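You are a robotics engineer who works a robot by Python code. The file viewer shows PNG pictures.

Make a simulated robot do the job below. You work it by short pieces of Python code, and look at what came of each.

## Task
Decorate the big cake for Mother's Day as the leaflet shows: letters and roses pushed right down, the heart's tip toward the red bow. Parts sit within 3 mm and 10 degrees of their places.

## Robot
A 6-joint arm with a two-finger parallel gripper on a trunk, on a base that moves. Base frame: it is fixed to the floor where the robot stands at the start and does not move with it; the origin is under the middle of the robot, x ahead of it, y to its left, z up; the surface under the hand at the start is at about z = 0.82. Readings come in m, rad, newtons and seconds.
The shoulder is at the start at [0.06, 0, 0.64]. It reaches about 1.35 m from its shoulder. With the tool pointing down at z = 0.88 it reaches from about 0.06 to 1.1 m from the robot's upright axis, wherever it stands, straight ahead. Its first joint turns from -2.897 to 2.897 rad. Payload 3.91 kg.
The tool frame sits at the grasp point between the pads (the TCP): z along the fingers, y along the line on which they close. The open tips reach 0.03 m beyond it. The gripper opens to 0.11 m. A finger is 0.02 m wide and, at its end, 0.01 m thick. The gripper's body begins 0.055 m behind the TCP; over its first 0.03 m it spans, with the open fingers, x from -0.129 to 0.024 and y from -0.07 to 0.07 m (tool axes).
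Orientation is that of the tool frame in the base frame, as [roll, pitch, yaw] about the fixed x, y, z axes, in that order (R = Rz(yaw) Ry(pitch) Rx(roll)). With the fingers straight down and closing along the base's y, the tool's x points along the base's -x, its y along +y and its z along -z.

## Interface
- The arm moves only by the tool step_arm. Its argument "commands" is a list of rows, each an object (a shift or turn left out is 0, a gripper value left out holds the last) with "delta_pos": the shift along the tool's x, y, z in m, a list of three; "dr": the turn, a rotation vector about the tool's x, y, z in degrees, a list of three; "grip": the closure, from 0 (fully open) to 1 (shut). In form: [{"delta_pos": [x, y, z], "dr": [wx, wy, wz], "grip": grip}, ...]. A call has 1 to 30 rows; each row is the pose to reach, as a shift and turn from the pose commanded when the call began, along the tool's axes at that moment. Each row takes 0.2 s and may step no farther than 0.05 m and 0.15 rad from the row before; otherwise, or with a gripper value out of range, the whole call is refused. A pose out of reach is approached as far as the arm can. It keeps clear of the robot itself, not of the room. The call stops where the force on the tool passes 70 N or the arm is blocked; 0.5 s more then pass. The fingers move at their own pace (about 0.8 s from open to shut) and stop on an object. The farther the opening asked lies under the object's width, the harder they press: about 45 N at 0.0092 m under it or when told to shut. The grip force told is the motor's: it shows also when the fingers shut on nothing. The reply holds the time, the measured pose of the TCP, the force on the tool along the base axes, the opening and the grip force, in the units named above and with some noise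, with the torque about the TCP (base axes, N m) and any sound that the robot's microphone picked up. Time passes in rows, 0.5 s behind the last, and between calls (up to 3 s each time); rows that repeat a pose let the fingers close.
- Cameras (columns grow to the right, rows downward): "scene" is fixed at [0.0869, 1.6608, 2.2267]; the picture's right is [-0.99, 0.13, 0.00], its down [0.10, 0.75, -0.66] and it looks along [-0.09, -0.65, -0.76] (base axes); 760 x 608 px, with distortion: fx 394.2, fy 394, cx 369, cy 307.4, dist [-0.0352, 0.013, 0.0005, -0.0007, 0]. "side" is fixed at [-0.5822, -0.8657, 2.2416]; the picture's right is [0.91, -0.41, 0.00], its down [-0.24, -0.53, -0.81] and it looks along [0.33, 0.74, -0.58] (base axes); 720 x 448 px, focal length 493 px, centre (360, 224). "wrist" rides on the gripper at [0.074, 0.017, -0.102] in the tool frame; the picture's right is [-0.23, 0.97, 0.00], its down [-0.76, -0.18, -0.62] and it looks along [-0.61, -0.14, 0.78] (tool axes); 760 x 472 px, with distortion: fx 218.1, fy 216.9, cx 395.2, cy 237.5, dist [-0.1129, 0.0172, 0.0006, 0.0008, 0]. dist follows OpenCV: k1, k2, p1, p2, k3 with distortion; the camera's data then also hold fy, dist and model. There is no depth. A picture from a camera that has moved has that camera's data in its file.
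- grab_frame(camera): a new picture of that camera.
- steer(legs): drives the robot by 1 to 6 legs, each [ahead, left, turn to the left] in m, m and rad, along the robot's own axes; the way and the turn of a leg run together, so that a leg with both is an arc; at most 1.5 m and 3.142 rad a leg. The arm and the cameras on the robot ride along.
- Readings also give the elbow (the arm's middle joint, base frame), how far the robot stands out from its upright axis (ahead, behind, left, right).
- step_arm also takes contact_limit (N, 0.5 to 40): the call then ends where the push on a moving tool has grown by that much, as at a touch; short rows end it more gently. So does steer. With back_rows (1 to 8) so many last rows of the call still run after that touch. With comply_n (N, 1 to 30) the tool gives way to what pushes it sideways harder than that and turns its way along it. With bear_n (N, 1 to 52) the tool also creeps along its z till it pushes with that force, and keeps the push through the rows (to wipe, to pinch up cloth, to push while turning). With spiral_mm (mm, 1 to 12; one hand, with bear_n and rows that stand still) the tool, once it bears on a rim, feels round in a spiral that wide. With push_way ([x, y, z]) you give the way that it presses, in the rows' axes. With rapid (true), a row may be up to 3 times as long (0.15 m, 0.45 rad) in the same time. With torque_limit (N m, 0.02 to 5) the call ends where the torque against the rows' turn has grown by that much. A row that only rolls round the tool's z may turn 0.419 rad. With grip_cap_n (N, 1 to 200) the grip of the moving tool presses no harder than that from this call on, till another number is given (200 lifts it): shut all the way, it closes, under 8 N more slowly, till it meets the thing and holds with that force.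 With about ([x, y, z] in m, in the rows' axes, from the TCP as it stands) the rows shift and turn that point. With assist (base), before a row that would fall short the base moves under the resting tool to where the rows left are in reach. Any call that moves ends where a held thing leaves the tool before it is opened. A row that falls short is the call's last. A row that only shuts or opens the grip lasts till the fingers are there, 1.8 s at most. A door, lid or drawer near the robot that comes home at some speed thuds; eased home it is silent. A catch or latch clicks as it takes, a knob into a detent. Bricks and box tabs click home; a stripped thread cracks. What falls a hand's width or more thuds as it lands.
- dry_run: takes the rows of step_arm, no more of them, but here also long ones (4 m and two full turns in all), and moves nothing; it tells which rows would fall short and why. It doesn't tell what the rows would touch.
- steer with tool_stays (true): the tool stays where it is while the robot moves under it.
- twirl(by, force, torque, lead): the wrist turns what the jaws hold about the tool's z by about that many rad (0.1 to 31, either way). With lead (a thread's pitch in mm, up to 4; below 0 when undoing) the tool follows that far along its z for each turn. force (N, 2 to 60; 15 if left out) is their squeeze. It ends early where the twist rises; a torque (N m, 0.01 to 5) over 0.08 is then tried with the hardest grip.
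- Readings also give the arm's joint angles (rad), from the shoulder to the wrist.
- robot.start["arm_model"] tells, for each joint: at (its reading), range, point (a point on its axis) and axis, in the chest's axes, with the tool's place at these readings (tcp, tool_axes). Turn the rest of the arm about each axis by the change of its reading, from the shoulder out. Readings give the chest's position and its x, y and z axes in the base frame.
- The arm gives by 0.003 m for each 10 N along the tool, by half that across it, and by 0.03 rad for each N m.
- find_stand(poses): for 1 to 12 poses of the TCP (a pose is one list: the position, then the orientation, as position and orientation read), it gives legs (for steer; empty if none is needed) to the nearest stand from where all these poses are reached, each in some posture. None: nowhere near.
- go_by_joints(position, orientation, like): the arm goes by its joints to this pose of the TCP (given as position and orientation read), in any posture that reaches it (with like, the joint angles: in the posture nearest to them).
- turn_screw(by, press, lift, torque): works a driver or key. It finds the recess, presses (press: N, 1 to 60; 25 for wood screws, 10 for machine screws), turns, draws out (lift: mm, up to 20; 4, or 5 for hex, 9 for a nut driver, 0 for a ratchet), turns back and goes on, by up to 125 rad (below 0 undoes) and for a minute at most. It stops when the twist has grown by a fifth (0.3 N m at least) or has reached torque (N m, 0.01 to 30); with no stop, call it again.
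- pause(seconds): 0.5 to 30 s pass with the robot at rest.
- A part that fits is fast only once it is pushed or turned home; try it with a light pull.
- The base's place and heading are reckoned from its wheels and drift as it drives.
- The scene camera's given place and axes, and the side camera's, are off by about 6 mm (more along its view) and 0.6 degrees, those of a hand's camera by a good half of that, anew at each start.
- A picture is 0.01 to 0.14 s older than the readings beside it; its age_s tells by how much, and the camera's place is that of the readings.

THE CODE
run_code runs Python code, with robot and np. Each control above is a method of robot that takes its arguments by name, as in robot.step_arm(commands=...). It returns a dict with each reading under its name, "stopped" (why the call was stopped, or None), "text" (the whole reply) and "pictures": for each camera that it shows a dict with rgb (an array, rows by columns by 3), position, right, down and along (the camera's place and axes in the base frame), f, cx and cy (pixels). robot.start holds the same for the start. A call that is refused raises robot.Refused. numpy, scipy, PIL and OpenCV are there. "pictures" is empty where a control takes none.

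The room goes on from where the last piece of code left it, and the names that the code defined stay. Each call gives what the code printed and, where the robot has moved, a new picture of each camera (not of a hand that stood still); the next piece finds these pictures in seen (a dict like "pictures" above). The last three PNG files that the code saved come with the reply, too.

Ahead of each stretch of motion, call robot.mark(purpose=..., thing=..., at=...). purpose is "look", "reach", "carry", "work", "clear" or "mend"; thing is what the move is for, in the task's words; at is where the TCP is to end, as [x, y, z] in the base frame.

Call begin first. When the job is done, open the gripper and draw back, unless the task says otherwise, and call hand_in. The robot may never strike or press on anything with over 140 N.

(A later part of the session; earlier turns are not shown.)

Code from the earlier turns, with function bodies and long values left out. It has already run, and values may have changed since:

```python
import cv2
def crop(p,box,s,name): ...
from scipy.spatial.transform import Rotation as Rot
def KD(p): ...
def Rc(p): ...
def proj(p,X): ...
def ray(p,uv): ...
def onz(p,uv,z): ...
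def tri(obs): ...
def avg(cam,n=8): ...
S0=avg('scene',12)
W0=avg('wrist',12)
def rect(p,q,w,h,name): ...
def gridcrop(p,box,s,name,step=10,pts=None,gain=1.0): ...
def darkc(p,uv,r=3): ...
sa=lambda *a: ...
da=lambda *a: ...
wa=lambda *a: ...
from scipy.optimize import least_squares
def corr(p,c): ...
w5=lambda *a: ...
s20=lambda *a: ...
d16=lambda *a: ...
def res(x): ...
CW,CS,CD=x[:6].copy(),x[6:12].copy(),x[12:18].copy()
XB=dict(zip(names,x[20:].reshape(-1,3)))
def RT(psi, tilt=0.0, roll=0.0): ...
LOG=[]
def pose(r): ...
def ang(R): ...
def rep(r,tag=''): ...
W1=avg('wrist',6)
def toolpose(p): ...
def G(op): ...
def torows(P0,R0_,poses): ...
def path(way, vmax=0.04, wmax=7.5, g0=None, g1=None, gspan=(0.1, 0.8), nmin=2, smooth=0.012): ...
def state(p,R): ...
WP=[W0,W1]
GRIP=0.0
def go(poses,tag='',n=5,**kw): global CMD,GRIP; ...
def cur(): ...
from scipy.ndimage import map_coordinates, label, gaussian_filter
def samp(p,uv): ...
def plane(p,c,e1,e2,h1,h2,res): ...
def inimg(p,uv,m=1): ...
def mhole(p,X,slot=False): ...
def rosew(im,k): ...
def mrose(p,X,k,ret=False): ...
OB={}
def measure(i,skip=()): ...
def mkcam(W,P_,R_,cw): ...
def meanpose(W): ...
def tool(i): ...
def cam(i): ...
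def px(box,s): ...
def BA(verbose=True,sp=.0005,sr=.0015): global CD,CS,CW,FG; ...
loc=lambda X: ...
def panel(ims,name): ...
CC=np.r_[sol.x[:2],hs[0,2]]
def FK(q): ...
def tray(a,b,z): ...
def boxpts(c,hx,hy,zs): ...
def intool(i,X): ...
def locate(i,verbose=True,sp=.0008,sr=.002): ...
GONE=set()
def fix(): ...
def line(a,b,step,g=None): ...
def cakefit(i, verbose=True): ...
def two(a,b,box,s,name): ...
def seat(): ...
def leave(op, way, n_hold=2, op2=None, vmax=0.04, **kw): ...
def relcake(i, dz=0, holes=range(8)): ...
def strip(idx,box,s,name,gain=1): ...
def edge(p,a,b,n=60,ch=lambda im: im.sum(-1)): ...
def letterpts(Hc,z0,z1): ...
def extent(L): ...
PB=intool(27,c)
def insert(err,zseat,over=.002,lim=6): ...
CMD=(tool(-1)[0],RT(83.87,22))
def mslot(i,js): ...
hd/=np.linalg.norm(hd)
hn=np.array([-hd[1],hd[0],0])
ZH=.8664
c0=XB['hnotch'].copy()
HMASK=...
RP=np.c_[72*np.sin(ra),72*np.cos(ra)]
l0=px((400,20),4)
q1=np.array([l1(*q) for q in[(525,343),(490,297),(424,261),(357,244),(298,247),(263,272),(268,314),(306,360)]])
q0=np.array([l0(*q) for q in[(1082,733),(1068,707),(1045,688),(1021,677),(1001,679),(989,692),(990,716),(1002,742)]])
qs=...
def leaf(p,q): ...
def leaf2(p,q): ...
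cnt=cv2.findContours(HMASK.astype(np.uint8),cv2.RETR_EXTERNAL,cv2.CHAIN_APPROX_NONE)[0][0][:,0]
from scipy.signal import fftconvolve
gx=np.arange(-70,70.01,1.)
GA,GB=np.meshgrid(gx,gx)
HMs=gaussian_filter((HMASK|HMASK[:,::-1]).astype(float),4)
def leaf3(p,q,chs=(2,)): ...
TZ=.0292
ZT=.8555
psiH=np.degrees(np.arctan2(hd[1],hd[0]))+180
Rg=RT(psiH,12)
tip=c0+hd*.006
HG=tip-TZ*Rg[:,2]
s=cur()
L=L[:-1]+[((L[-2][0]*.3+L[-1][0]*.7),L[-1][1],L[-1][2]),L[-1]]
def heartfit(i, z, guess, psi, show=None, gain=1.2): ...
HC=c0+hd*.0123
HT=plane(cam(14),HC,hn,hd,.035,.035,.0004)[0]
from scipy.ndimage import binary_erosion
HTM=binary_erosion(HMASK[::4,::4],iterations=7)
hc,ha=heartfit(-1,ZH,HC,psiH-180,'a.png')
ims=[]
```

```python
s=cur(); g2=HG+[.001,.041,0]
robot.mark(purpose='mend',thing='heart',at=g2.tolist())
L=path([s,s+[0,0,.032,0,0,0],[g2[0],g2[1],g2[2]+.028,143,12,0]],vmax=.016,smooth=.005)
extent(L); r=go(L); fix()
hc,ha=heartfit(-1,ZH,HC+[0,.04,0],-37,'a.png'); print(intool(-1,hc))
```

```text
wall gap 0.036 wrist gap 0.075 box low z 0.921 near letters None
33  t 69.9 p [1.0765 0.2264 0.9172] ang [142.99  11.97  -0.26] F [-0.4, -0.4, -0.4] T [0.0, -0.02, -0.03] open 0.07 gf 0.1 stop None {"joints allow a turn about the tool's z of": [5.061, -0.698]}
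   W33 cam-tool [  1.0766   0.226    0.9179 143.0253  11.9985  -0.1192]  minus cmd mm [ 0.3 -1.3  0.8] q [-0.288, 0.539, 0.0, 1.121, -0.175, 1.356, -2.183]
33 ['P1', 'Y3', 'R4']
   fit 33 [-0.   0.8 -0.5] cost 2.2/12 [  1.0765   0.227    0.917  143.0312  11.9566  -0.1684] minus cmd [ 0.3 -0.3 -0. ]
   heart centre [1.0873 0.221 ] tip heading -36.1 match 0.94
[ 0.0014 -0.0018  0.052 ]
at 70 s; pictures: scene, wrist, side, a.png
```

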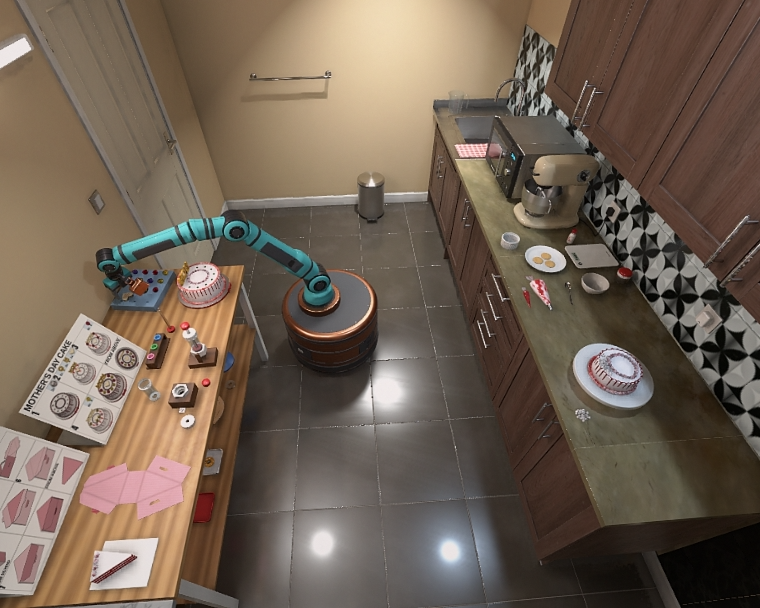

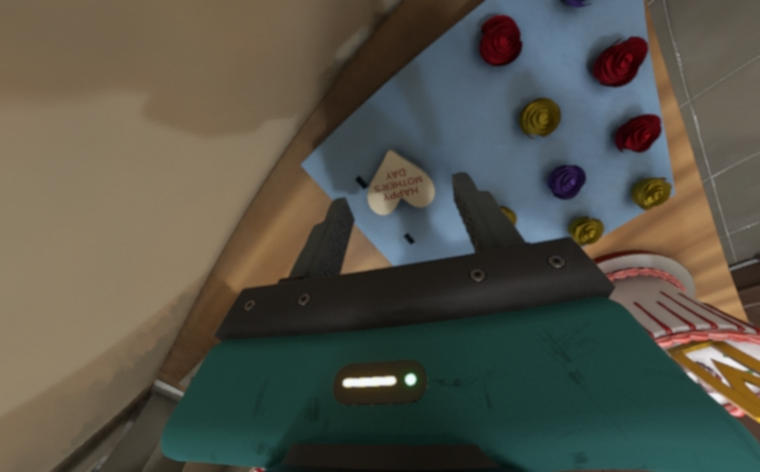

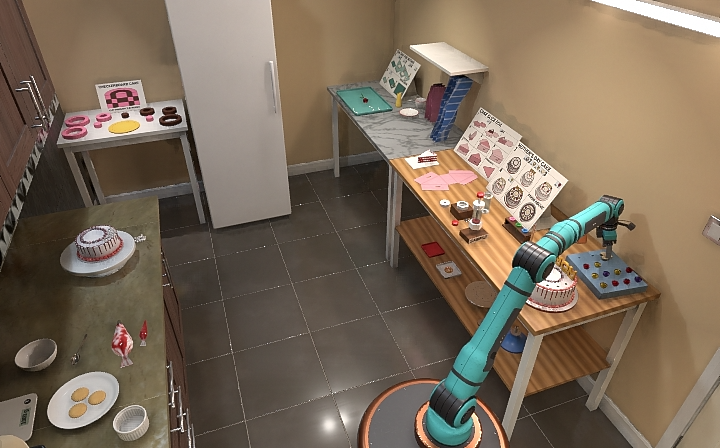

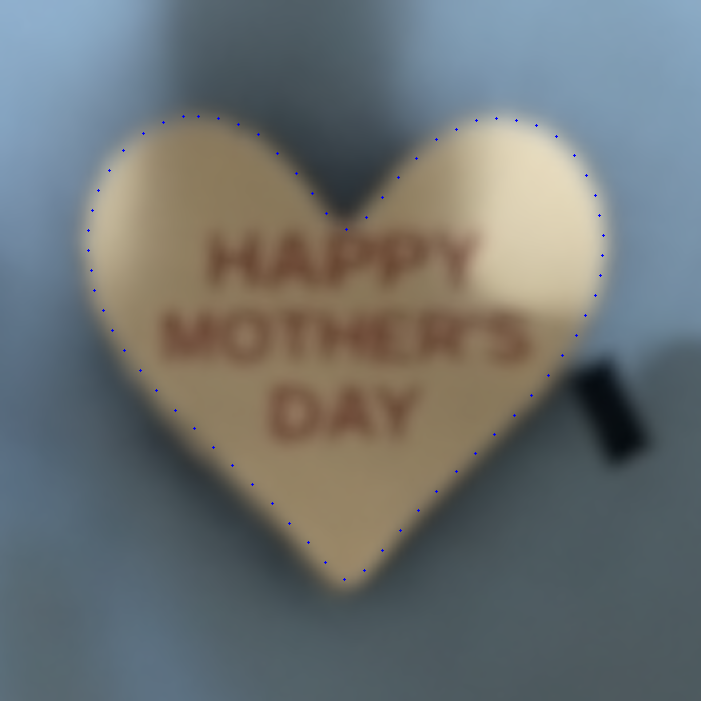

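```python
psiH=ha+180; hd2=np.array([np.cos(np.radians(ha)),np.sin(np.radians(ha)),0]); hn2=np.array([-hd2[1],hd2[0],0])
Rg=RT(psiH,12); tip=hc-hd2*.0068-hn2*.0004; HG=tip-TZ*Rg[:,2]; HG[2]=.8908
robot.mark(purpose='reach',thing='heart',at=HG.tolist())
s=cur(); e=np.r_[HG,psiH,12,0]
r=go(line(s,e,.0048),contact_limit=4); fix()
hc,ha=heartfit(-1,ZH,hc,ha,'a.png'); print(intool(-1,hc))
```

```text
34  t 71.6 p [1.0779 0.2289 0.891 ] ang [143.62  12.09  -0.26] F [-0.6, -0.6, -0.3] T [-0.03, 0.02, 0.01] open 0.07 gf 0.0 stop None {"joints allow a turn about the tool's z of": [5.061, -0.698]}
   W34 cam-tool [  1.0777   0.2289   0.8911 143.537   12.0257  -0.2524]  minus cmd mm [1.1 0.7 0.3] q [-0.288, 0.541, 0.0, 1.162, -0.176, 1.311, -2.183]
34 ['P1', 'Y3']
   fit 34 [-0.6 -0.2  0.5] cost 1.3/10 [  1.0772   0.2287   0.8915 143.5975  12.0414  -0.2883] minus cmd [0.6 0.4 0.7]
   heart centre [1.0872 0.2211] tip heading -36.2 match 0.96
[0.007  0.     0.0272]
at 72 s; pictures: scene, wrist, side, a.png
```

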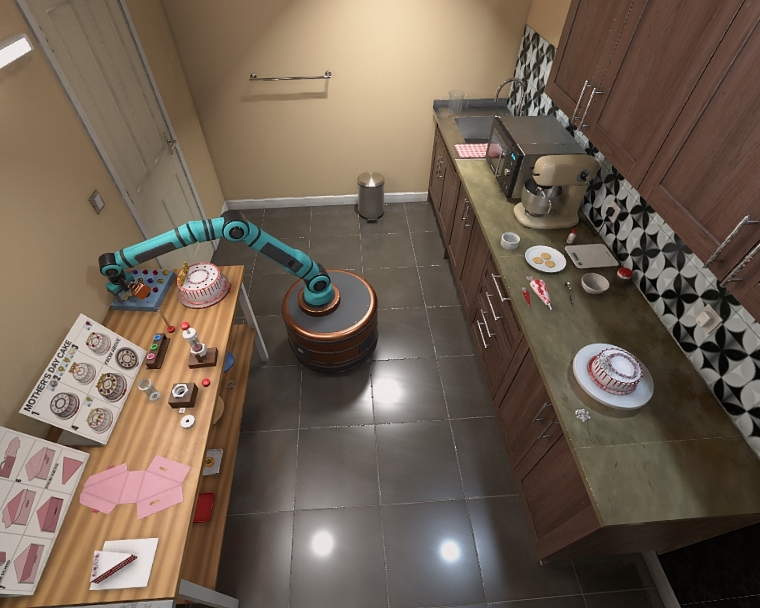

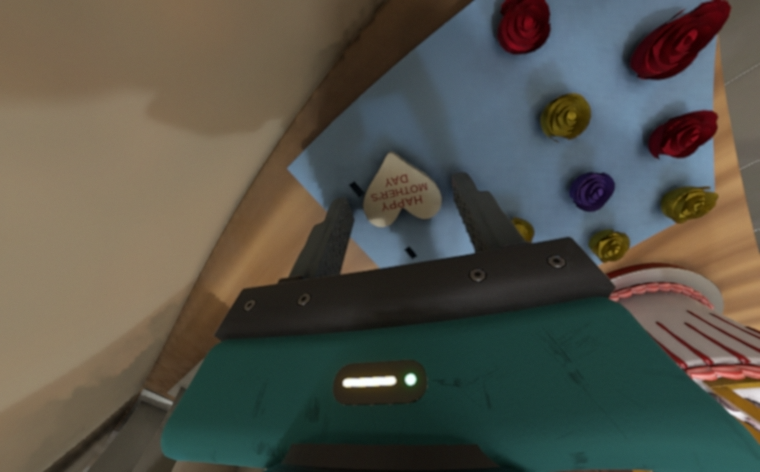

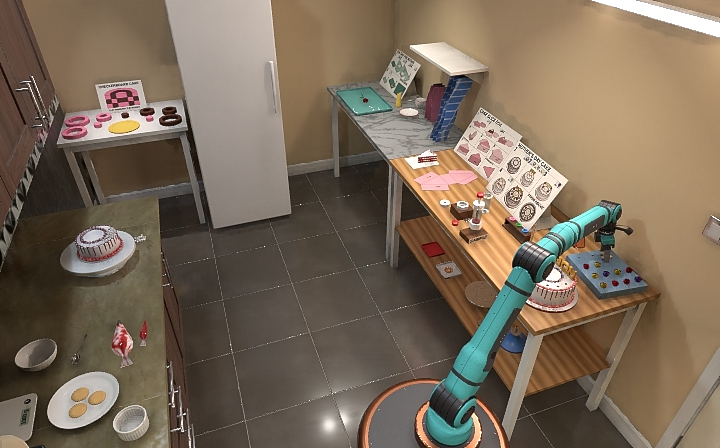

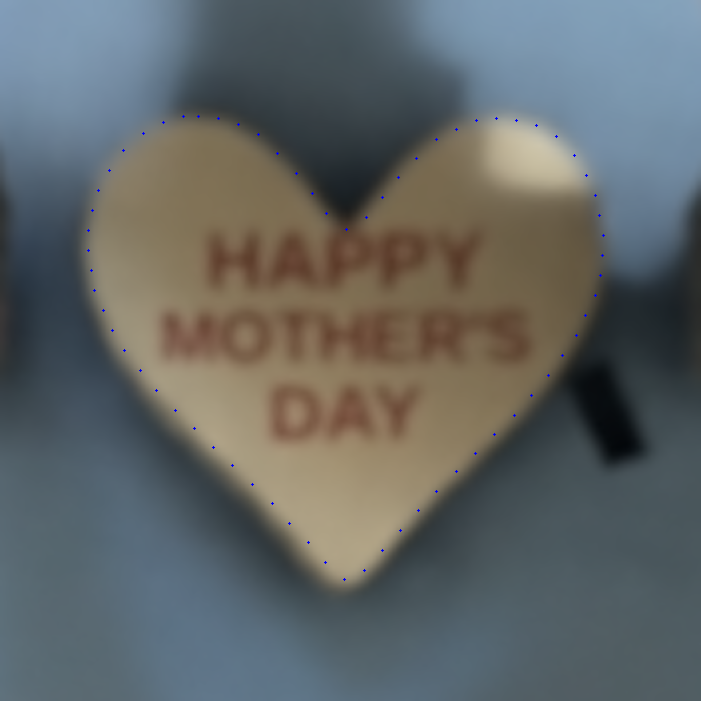

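```python
r=go([(CMD[0],CMD[1],1.0)],grip_cap_n=10); fix(); iG=len(WP)-1
hc,ha=heartfit(-1,ZH,hc,ha); PHt=intool(-1,hc-hn2*.0004); dpsi=state(*tool(-1))[3]-(ha+180); print(PHt,dpsi)
assert .048<r['opening']<.055 and r['grip_force']>5
# take the small shift of the cake into the map
cc=np.r_[CC[:2],XB['h0'][2]]; HX0={j:XB['h%d'%j].copy() for j in range(11)}
for j in range(11): XB['h%d'%j]=Rot.from_euler('z',-.25,degrees=True).apply(HX0[j]-cc)+cc+[0,-.0007,-.0002]
def cakegeo():
    hs=np.array([XB['h%d'%i] for i in range(8)]); c=least_squares(lambda c: np.linalg.norm(hs[:,:2]-c[:2],axis=1)-c[2],[.73,.19,.07]).x
    return np.r_[c[:2],hs[:,2].mean()],(np.degrees(np.arctan2(hs[:,1]-c[1],hs[:,0]-c[0]))%360).mean()
CC,BOW=cakegeo(); bd=np.array([np.cos(np.radians(BOW)),np.sin(np.radians(BOW)),0]); print(CC,BOW)
print('bow seen at',onz(cam(0),l0(358,62),.822), np.degrees(np.arctan2(*(onz(cam(0),l0(358,62),.822)-CC)[1::-1])))
HTG=CC+bd*.0005+[0,0,ZH-ZT]; psiP=BOW-180+dpsi; tg=HTG-RT(psiP,12)@PHt; print(tg,psiP)
robot.mark(purpose='carry',thing='heart',at=tg.tolist())
s=cur()
L=path([s,s+[0,0,.04,0,0,0],[.95,.215,1.02,85,12,0],[tg[0]+.005,tg[1],1.022,psiP+4,12,0],[tg[0],tg[1],1.0,psiP,12,0],[tg[0],tg[1],tg[2]+.016,psiP,12,0]],vmax=.03,wmax=8,smooth=.008)
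print(len(L)); extent(L); print([np.round(l[0],3) for l in L if .74<l[0][0]<.86])
r=go(L); fix()
strip([iG,len(WP)-1],(330,130,480,260),5,'a.png',1.2)
```

```text
35  t 73.2 p [1.0784 0.2287 0.891 ] ang [143.56  11.92   0.02] F [-0.1, -0.2, 0.3] T [0.01, -0.04, -0.03] open 0.0517 gf 10.4 stop None {'mean force': [0.13, -0.05, -0.1], "joints allow a turn about the tool's z of": [5.061, -0.698]}
   W35 cam-tool [  1.0785   0.2279   0.8917 143.4839  11.9235   0.0145]  minus cmd mm [ 1.8 -0.4  0.9] q [-0.288, 0.543, 0.0, 1.161, -0.171, 1.309, -2.185]
35 ['P1', 'Y3']
   fit 35 [-0.7  0.3  0.3] cost 1.3/10 [  1.0777   0.2286   0.8916 143.5246  11.9003  -0.0008] minus cmd [1.  0.3 0.8]
   heart centre [1.0878 0.222 ] tip heading -36.6 match 0.95
[ 0.0066 -0.0003  0.0272] 0.0936555322070376
[0.7336 0.1912 0.9109] 173.38346706139617
bow seen at [0.6039 0.2121 0.822 ] 170.865135647511
[0.7452 0.1903 0.947 ] -6.522877406396788
24
wall gap 0.040 wrist gap 0.075 box low z 0.927 near letters None
[array([0.854, 0.203, 1.021]), array([0.836, 0.201, 1.021]), array([0.817, 0.199, 1.021]), array([0.799, 0.196, 1.022]), array([0.781, 0.194, 1.022]), array([0.763, 0.192, 1.022]), array([0.748, 0.19 , 1.013]), array([0.745, 0.19 , 0.987]), array([0.745, 0.19 , 0.97 ]), array([0.745, 0.19 , 0.963])]
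36  t 78.4 p [0.7469 0.1916 0.9616] ang [-6.57 12.03  0.32] F [0.5, 0.0, 0.2] T [-0.01, 0.0, -0.03] open 0.0517 gf 10.9 stop None {"joints allow a turn about the tool's z of": [2.443, -3.316]}
   W36 cam-tool [ 0.7462  0.1925  0.9629 -6.6375 11.9901  0.3568]  minus cmd mm [ 1.   2.3 -0.1] q [-0.302, 0.07, 0.0, 1.7, 0.08, 1.562, 0.407]
36 ['h0', 'h1', 'h2', 'h3', 'h4', 'h5', 'h6', 'h7']
   fit 36 [-0.8  0.1 -0. ] cost 14.1/22 [ 0.7457  0.1921  0.9622 -6.7596 12.0564  0.2822] minus cmd [ 0.6  1.9 -0.8]
at 78 s; pictures: scene, wrist, side, a.png
```

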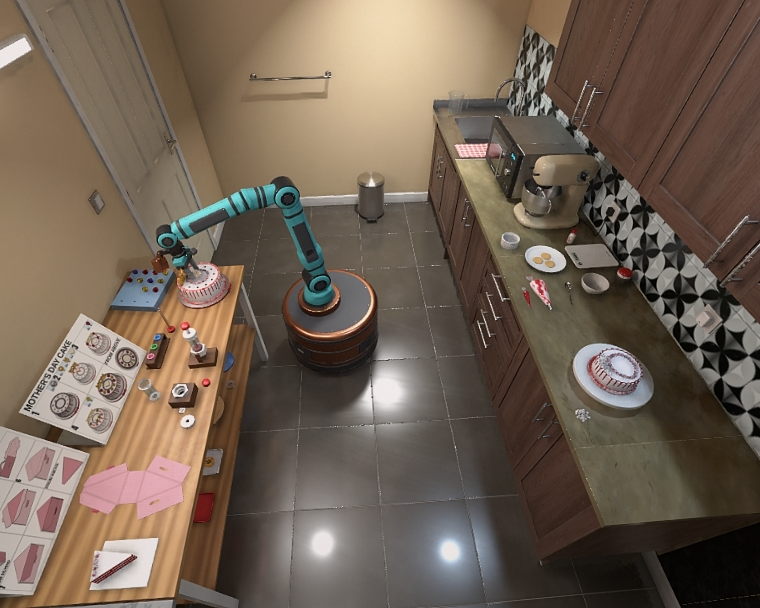

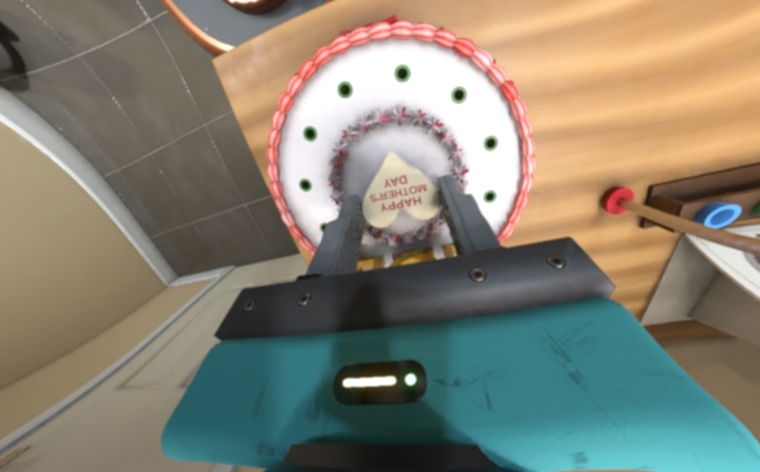

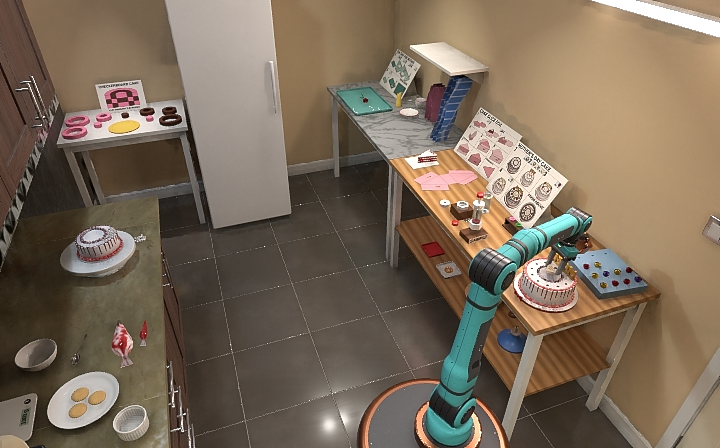

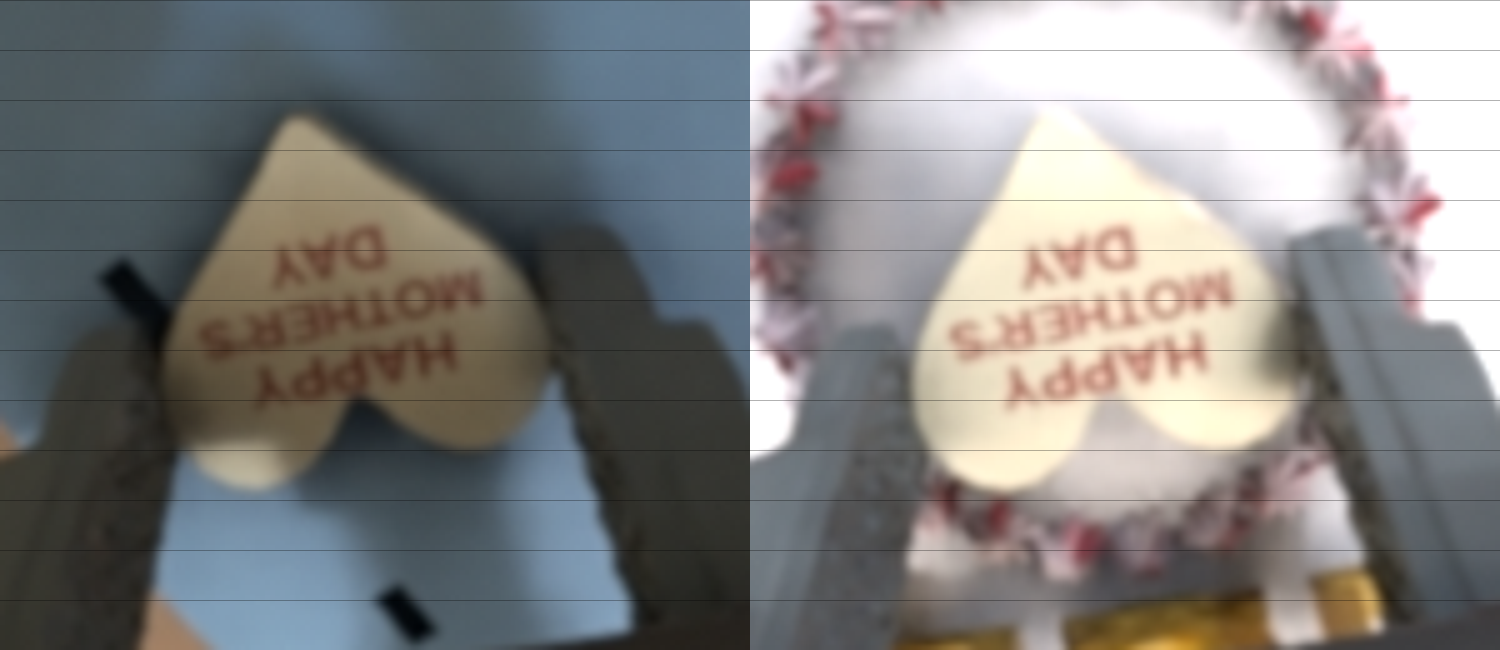

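```python
def fixh(holes,sp=.0015):
    i=len(WP)-1
    for k in [k for k in OB if k[0]==i]: OB.pop(k)
    for it in range(2):
        p=cam(i)
        for j in holes:
            uv=mhole(p,XB['h%d'%j])
            if uv is not None: OB[i,'h%d'%j]=(uv,.15)
        locate(i,verbose=it==1,sp=sp)
    p=cam(i); print('   res',{n:np.round(proj(p,XB[n])-v[0],1).tolist() for (a,n),v in OB.items() if a==i})
fixh(range(7))
P_,R_=tool(-1); hp=P_+R_@PHt; print(hp,HTG)
hc,ha=heartfit(-1,hp[2],hp,BOW)
err=hp-HTG
s=cur(); e=s.copy(); e[:2]-=err[:2]*.9; e[2]=tg[2]+.004; f=e.copy(); f[2]=tg[2]-.0005
r=go(line(s,e,.0048)+line(e,f,.0023),contact_limit=3); fixh(range(7))
P_,R_=tool(-1); hp=P_+R_@PHt; print(hp-HTG)
hc,ha=heartfit(-1,hp[2],hp,BOW,'a.png',1.0); print(hc-CC)
```

```text
fit 36 [-0.9 -0.  -0. ] cost 3.1/20 [ 0.7457  0.192   0.9623 -6.7984 12.0146  0.2468] minus cmd [ 0.5  1.8 -0.7]
   res {'h0': [0.0, 0.2], 'h1': [-0.0, 0.0], 'h2': [-0.0, 0.0], 'h3': [-0.0, -0.1], 'h4': [-0.1, -0.0], 'h5': [0.0, -0.1], 'h6': [0.1, -0.0]}
[0.7336 0.193  0.9371] [0.7331 0.1913 0.9218]
   heart centre [0.7336 0.1926] tip heading 173.2 match 0.97
37  t 79.9 p [0.7455 0.1905 0.9458] ang [-6.57 12.03  0.21] F [-1.0, 0.2, 3.4] T [0.05, 0.05, 0.01] open 0.0517 gf 11.0 stop None {"joints allow a turn about the tool's z of": [2.618, -3.316]}
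   W37 cam-tool [ 0.7452  0.1896  0.9469 -6.6314 11.8871  0.1778]  minus cmd mm [0.4 0.9 0.4] q [-0.3, 0.07, 0.0, 1.726, 0.08, 1.534, 0.401]
   fit 37 [-0.7  0.3  1.2] cost 2.2/20 [ 0.7446  0.1904  0.9475 -6.7452 11.949   0.151 ] minus cmd [-0.1  1.7  1. ]
   res {'h0': [0.0, 0.1], 'h1': [-0.1, -0.0], 'h2': [-0.1, 0.0], 'h3': [0.0, -0.1], 'h4': [-0.0, -0.0], 'h5': [0.0, -0.0], 'h6': [0.1, 0.0]}
[-0.0005  0.0001  0.0005]
   heart centre [0.7326 0.191 ] tip heading 173.2 match 0.97
[-0.001  -0.0003  0.0114]
at 80 s; pictures: scene, wrist, side, a.png
```

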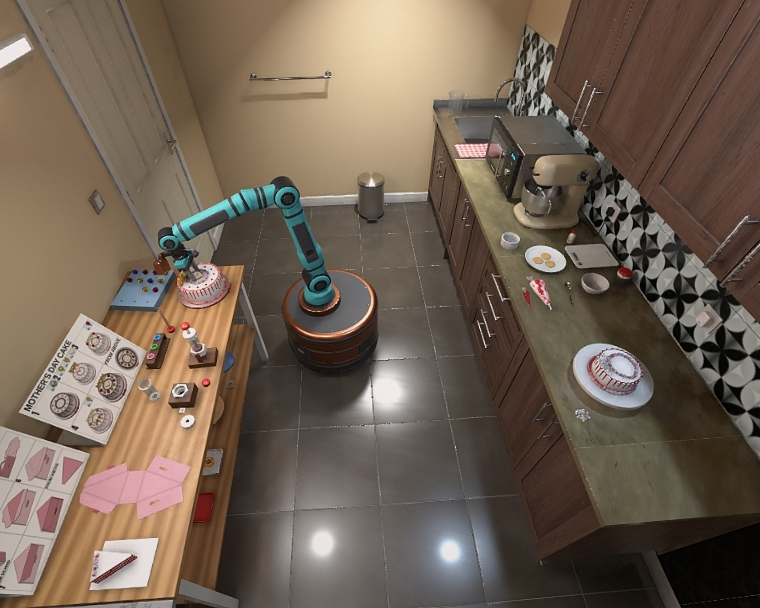

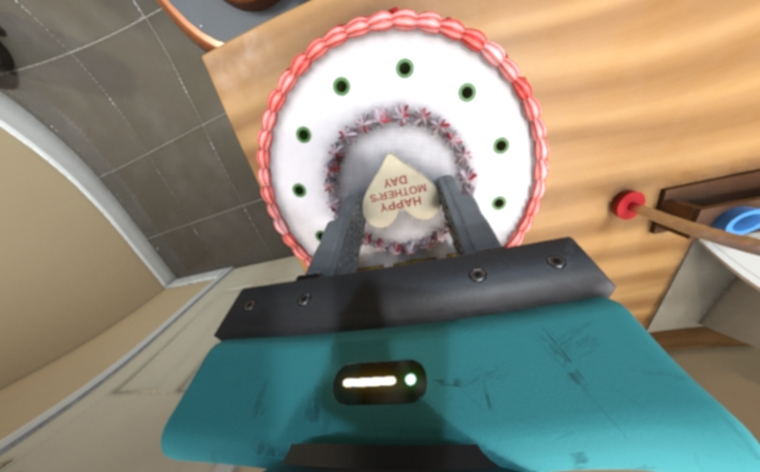

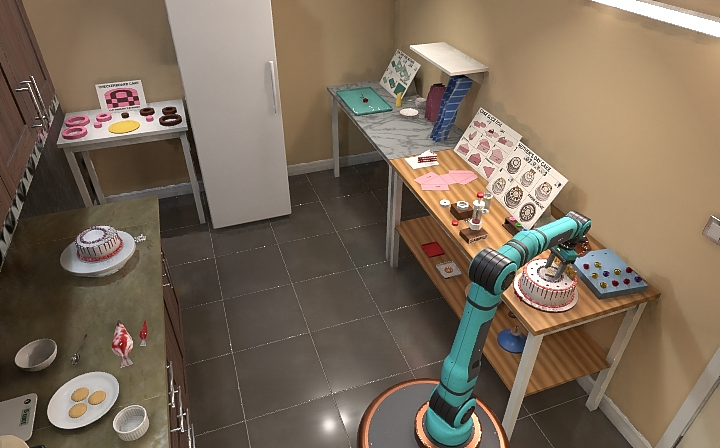

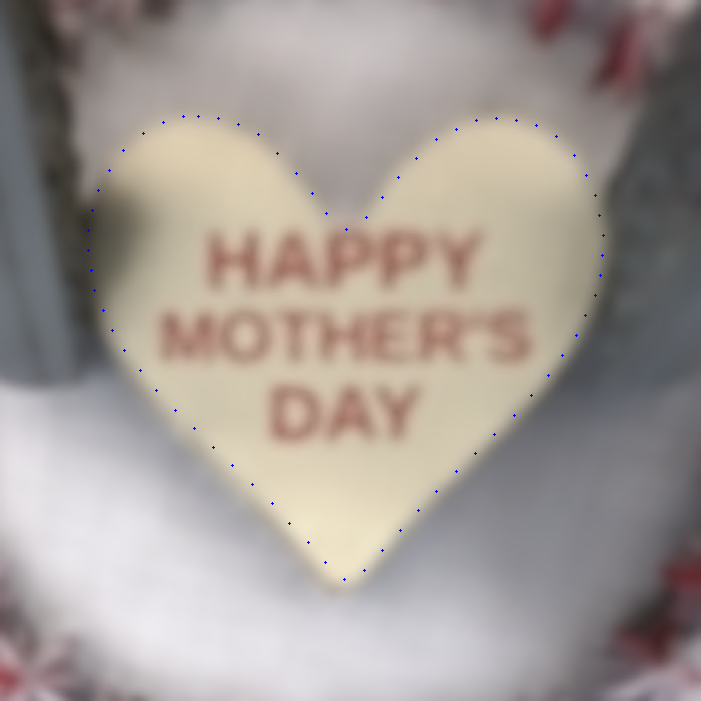

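```python
s=cur()
robot.mark(purpose='clear',thing='heart',at=[s[0],s[1],1.01])
r=go([(CMD[0],CMD[1],G(.0595))]); fixh(range(7)); heartfit(-1,HTG[2],hp,BOW)
def torose(n,psi,tilt=0,zh=1.015,op=.042):
    s=cur(); Rg=RT(psi,tilt); g=np.r_[XB[n][:2],ZT+.013]-.026*Rg[:,2]
    robot.mark(purpose='reach',thing={'R':'red rose','Y':'yellow rose'}[n[0]],at=g.tolist())
    mid=np.array([.86,s[1]+(g[1]-s[1])*(.86-s[0])/(g[0]-s[0])]); f=min(.8,(.86-s[0])/(g[0]-s[0])*1.15)
    L=path([s,[s[0],s[1],zh,s[3],s[4],0],[*mid,zh,s[3]+(psi-s[3])*f,s[4]+(tilt-s[4])*f,0],[g[0],g[1],g[2]+.055,psi,tilt,0],[g[0],g[1],g[2]+.028,psi,tilt,0]],g0=GRIP,g1=G(op),gspan=(.25,.7),vmax=.035,smooth=.011)
    print(len(L),[np.round(l[0]-s[:3],4) for l in L[:3]],'over letters',[np.round(l[0][2],3) for l in L if .76<l[0][0]<.84]); extent(L)
    r=go(L); fix(); return g
g=torose('R1',-6.6)
p=cam(-1); print(mrose(p,XB['R1'],'R',True),proj(p,XB['R1']))
ims=[]
for i,n in[(9,'R1'),(9,'R2'),(9,'R3'),(9,'R4'),(4,'Y1'),(14,'Y1'),(34,'R2'),(34,'Y1'),(32,'Y1'),(17,'Y4')]:
    p=cam(i); c=np.r_[XB[n][:2],ZT+.01]; d=c-p['position']; el=np.degrees(np.arctan2(-d[2],np.hypot(*d[:2]))); d/=np.linalg.norm(d); e1=np.cross(d,[0,0,1]); e1/=np.linalg.norm(e1); e2=np.cross(d,e1)
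    im=np.ascontiguousarray(plane(p,c,e1,e2,.0225,.0225,.00015)[0][:300,:300]*1.7)
    for z,rr in[(0,.011),(.016,.011),(.02,0)]:
        for t_ in np.linspace(0,6.28,16):
            v=np.array([rr*np.cos(t_),rr*np.sin(t_),z-.01]); cv2.circle(im,(int(150+v@e1/.00015),int(150+v@e2/.00015)),1,(0,255,255),-1)
    cv2.putText(im,'%s %d'%(n,el),(5,15),0,.5,(0,0,0)); ims.append(im)
panel([np.concatenate(ims[:5],1),np.concatenate(ims[5:],1)],'a.png')
gridcrop(avg('side',4),(510,230,650,320),10,'b.png',10)
```

```text
38  t 80.6 p [0.7453 0.1903 0.9458] ang [-6.57 12.03  0.21] F [-0.4, 0.1, 1.3] T [-0.04, -0.03, -0.01] open 0.0583 gf 0.0 stop None {'mean force': [-0.24, -0.07, 0.3], "joints allow a turn about the tool's z of": [2.618, -3.316]}
   W38 cam-tool [ 0.7449  0.1895  0.9468 -6.6501 11.9378  0.2091]  minus cmd mm [0.2 0.7 0.3] q [-0.298, 0.07, 0.0, 1.726, 0.08, 1.536, 0.401]
   fit 38 [-0.7  0.3  1.1] cost 2.2/20 [ 0.7444  0.1902  0.9475 -6.7516 11.9824  0.16  ] minus cmd [-0.4  1.5  1. ]
   res {'h0': [0.0, 0.1], 'h1': [-0.0, -0.0], 'h2': [-0.0, 0.0], 'h3': [0.0, -0.1], 'h4': [-0.0, -0.0], 'h5': [0.0, -0.1], 'h6': [0.1, 0.0]}
   heart centre [0.7327 0.1908] tip heading 173.2 match 0.98
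12 [array([0.    , 0.    , 0.0107]), array([0.    , 0.    , 0.0346]), array([0.0041, 0.0003, 0.0638])] over letters [np.float64(1.015), np.float64(1.015)]
wall gap 0.095 wrist gap 0.161 box low z 0.978 near letters None
39  t 83.5 p [0.9531 0.2029 0.9221] ang [-6.62  0.06  0.26] F [0.4, 0.1, -0.8] T [0.0, -0.02, -0.02] open 0.0421 gf 0.1 stop None {"joints allow a turn about the tool's z of": [2.618, -3.316]}
   W39 cam-tool [ 0.9539  0.2025  0.9227 -6.5938  0.0418  0.4122]  minus cmd mm [1.4 0.2 0.2] q [-0.26, 0.353, 0.0, 1.393, -0.005, 1.395, 0.375]
39 ['Y2', 'R1', 'Y4']
   fit 39 [-1.3  0.9 -0.4] cost 2.7/12 [ 0.9522  0.2036  0.922  -6.616   0.0611  0.3168] minus cmd [-0.3  1.3 -0.5]
(array([398.1162, 182.8077]), np.float64(0.02590066507505285), np.float64(1.0)) [398.0847 182.2904]
at 84 s; pictures: scene, wrist, side, a.png, b.png
```

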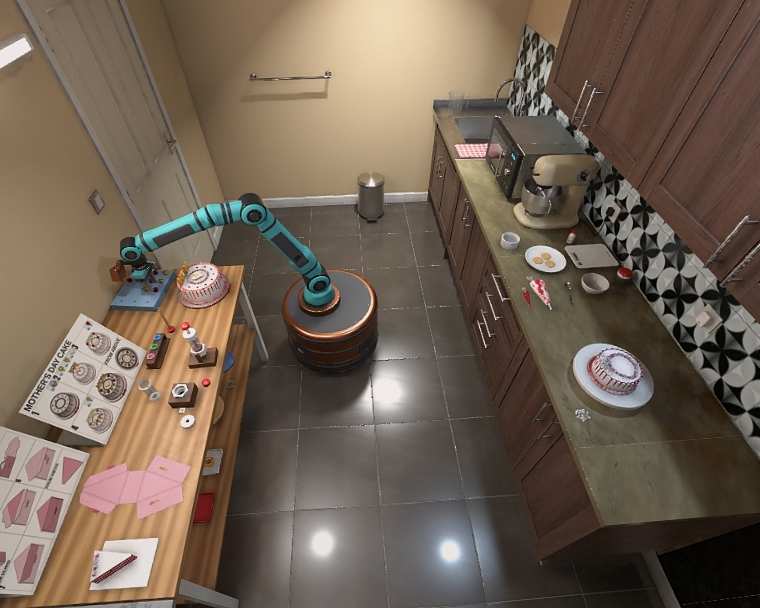

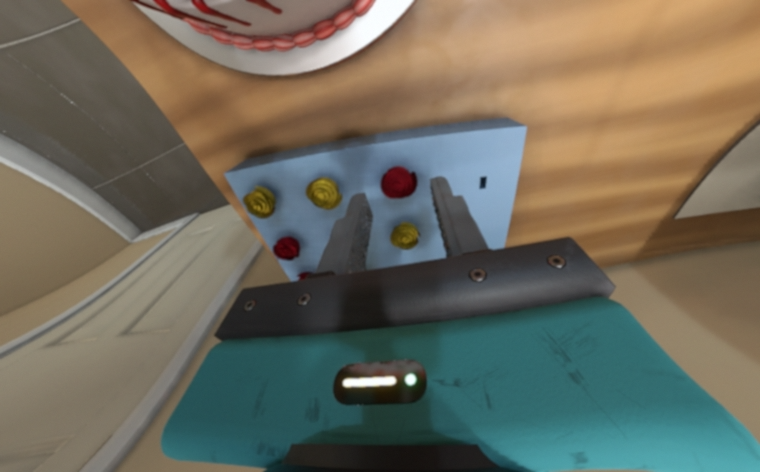

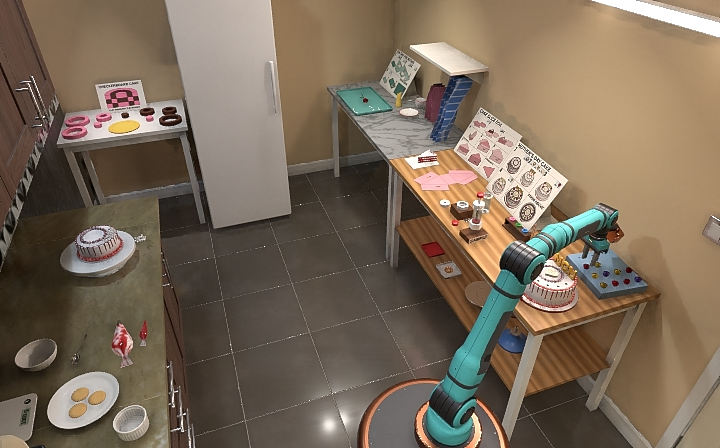

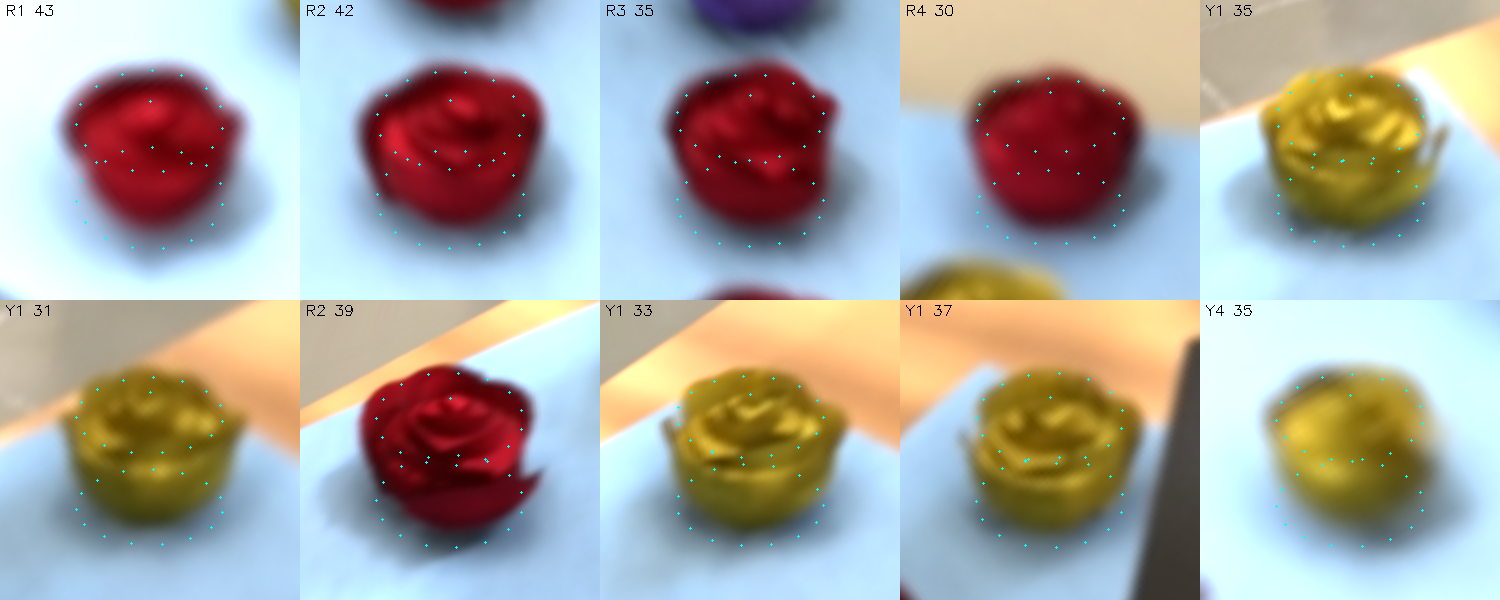

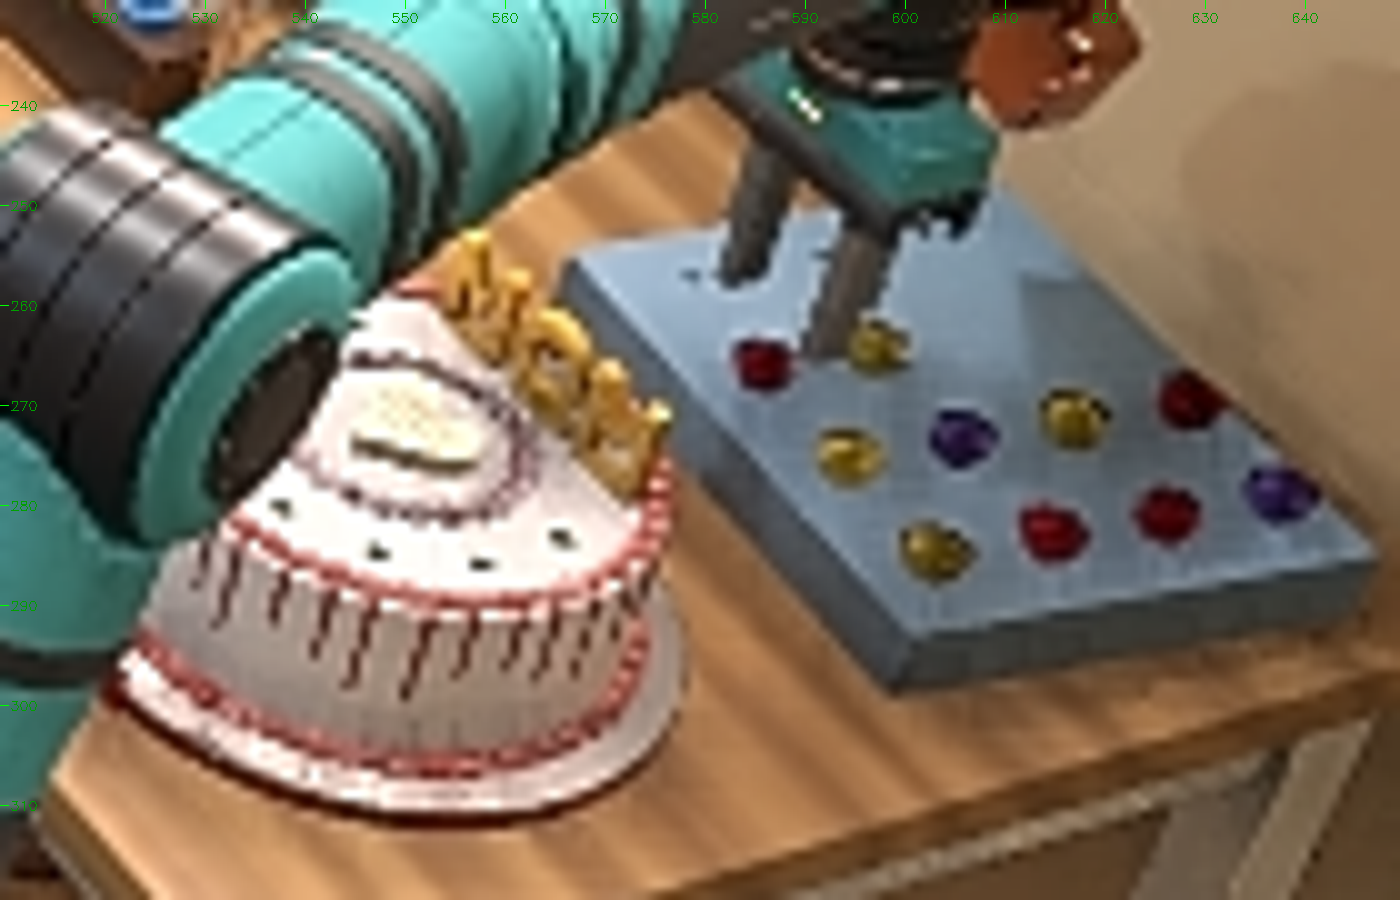

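```python
IJ=dict(Y1=(0,0),R2=(1,0),R3=(2,0),P2=(3,0),Y2=(0,1),P1=(1,1),Y3=(2,1),R4=(3,1),R1=(0,2),Y4=(1,2))
def gridp(x,n): 
    a=np.array([np.cos(x[2]),np.sin(x[2])]); return x[:2]+a*x[3]*IJ[n][0]+np.array([-a[1],a[0]])*x[4]*IJ[n][1]
sol=least_squares(lambda x: np.concatenate([gridp(x,n)-XB[n][:2] for n in IJ]),[.928,.085,-.2,.053,.06]); print(sol.x,np.round(sol.fun*1e3,1))
STEM={n:np.r_[gridp(sol.x,n),ZT] for n in IJ}
def griprose(n,psi,tilt=0):
    global PB,iG
    i=len(WP)-1; p=cam(i); m=mrose(p,XB[n],n[0],True); off=np.linalg.norm(m[0]-proj(p,XB[n])); print('rose seen off by px',off,m[1:])
    assert off<3
    Rg=RT(psi,tilt); g=STEM[n]+[0,0,.0125]-.0255*Rg[:,2]
    o=tool(i)[0]+tool(i)[1]@[0,0,.026]-(CMD[0]+CMD[1]@[0,0,.026]); o[2]=0
    s=cur(); e=np.r_[g-o*.7,psi,tilt,0]
    r=go(line(s,e,.0049),contact_limit=4); assert r['stopped'] is None
    GONE.add(n); fix(); q=intool(-1,STEM[n]); print('stem in tool',q, 'rose px',mrose(cam(-1),XB[n],n[0],True),proj(cam(-1),XB[n]))
    assert abs(q[1])<.0015
    r=go([(CMD[0],CMD[1],1.0)],grip_cap_n=10); fix(); iG=len(WP)-1
    PB=intool(-1,STEM[n]); print('stem in tool',PB); PB[1]=0
    return r
r=griprose('R1',-6.6)
strip([iG-1,iG],(345,150,455,260),7,'a.png',1.4)
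```

```text
[ 0.9282  0.0855 -0.2038  0.0534  0.0594] [-0.2  0.1 -0.4  0.1  0.3 -0.1  0.1 -0.  -0.5  0.1  0.8 -0.5  0.5 -0.  -0.9  0.3 -0.2 -0.5  0.6  0.4]
rose seen off by px 0.5182234523196029 (np.float64(0.02590066507505285), np.float64(1.0))
40  t 85.2 p [0.9536 0.203  0.8933] ang [-6.62  0.06  0.26] F [-0.2, 0.5, -0.1] T [0.02, -0.01, -0.01] open 0.0421 gf 0.1 stop None {"joints allow a turn about the tool's z of": [2.618, -3.316]}
   W40 cam-tool [ 0.9537  0.203   0.8924 -6.662  -0.1043  0.2612]  minus cmd mm [ 1.2  1.9 -1.1] q [-0.258, 0.358, 0.0, 1.438, -0.005, 1.344, 0.374]
40 []
no features
stem in tool [ 0.0012 -0.0011  0.0374] rose px (array([399.8716, 200.0042]), np.float64(0.02594388854680031), np.float64(1.0)) [398.1385 198.6449]
41  t 86.7 p [0.9535 0.2029 0.8933] ang [-6.62 -0.23  0.26] F [0.5, -0.3, 1.9] T [0.0, 0.02, 0.01] open 0.0272 gf 11.2 stop None {'mean force': [0.04, 0.31, 0.55], "joints allow a turn about the tool's z of": [2.618, -3.316]}
   W41 cam-tool [ 0.9525  0.2015  0.8929 -6.6206 -0.3251  0.2933]  minus cmd mm [-0.   0.5 -0.6] q [-0.258, 0.356, 0.0, 1.44, -0.007, 1.339, 0.375]
41 ['Y2']
   fit 41 [-0.5 -0.1 -0.2] cost 0.3/8 [ 0.9524  0.2021  0.8929 -6.6323 -0.2727  0.2757] minus cmd [-0.1  1.1 -0.6]
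stem in tool [ 0.0003 -0.0001  0.0374]
at 87 s; pictures: scene, wrist, side, a.png
```

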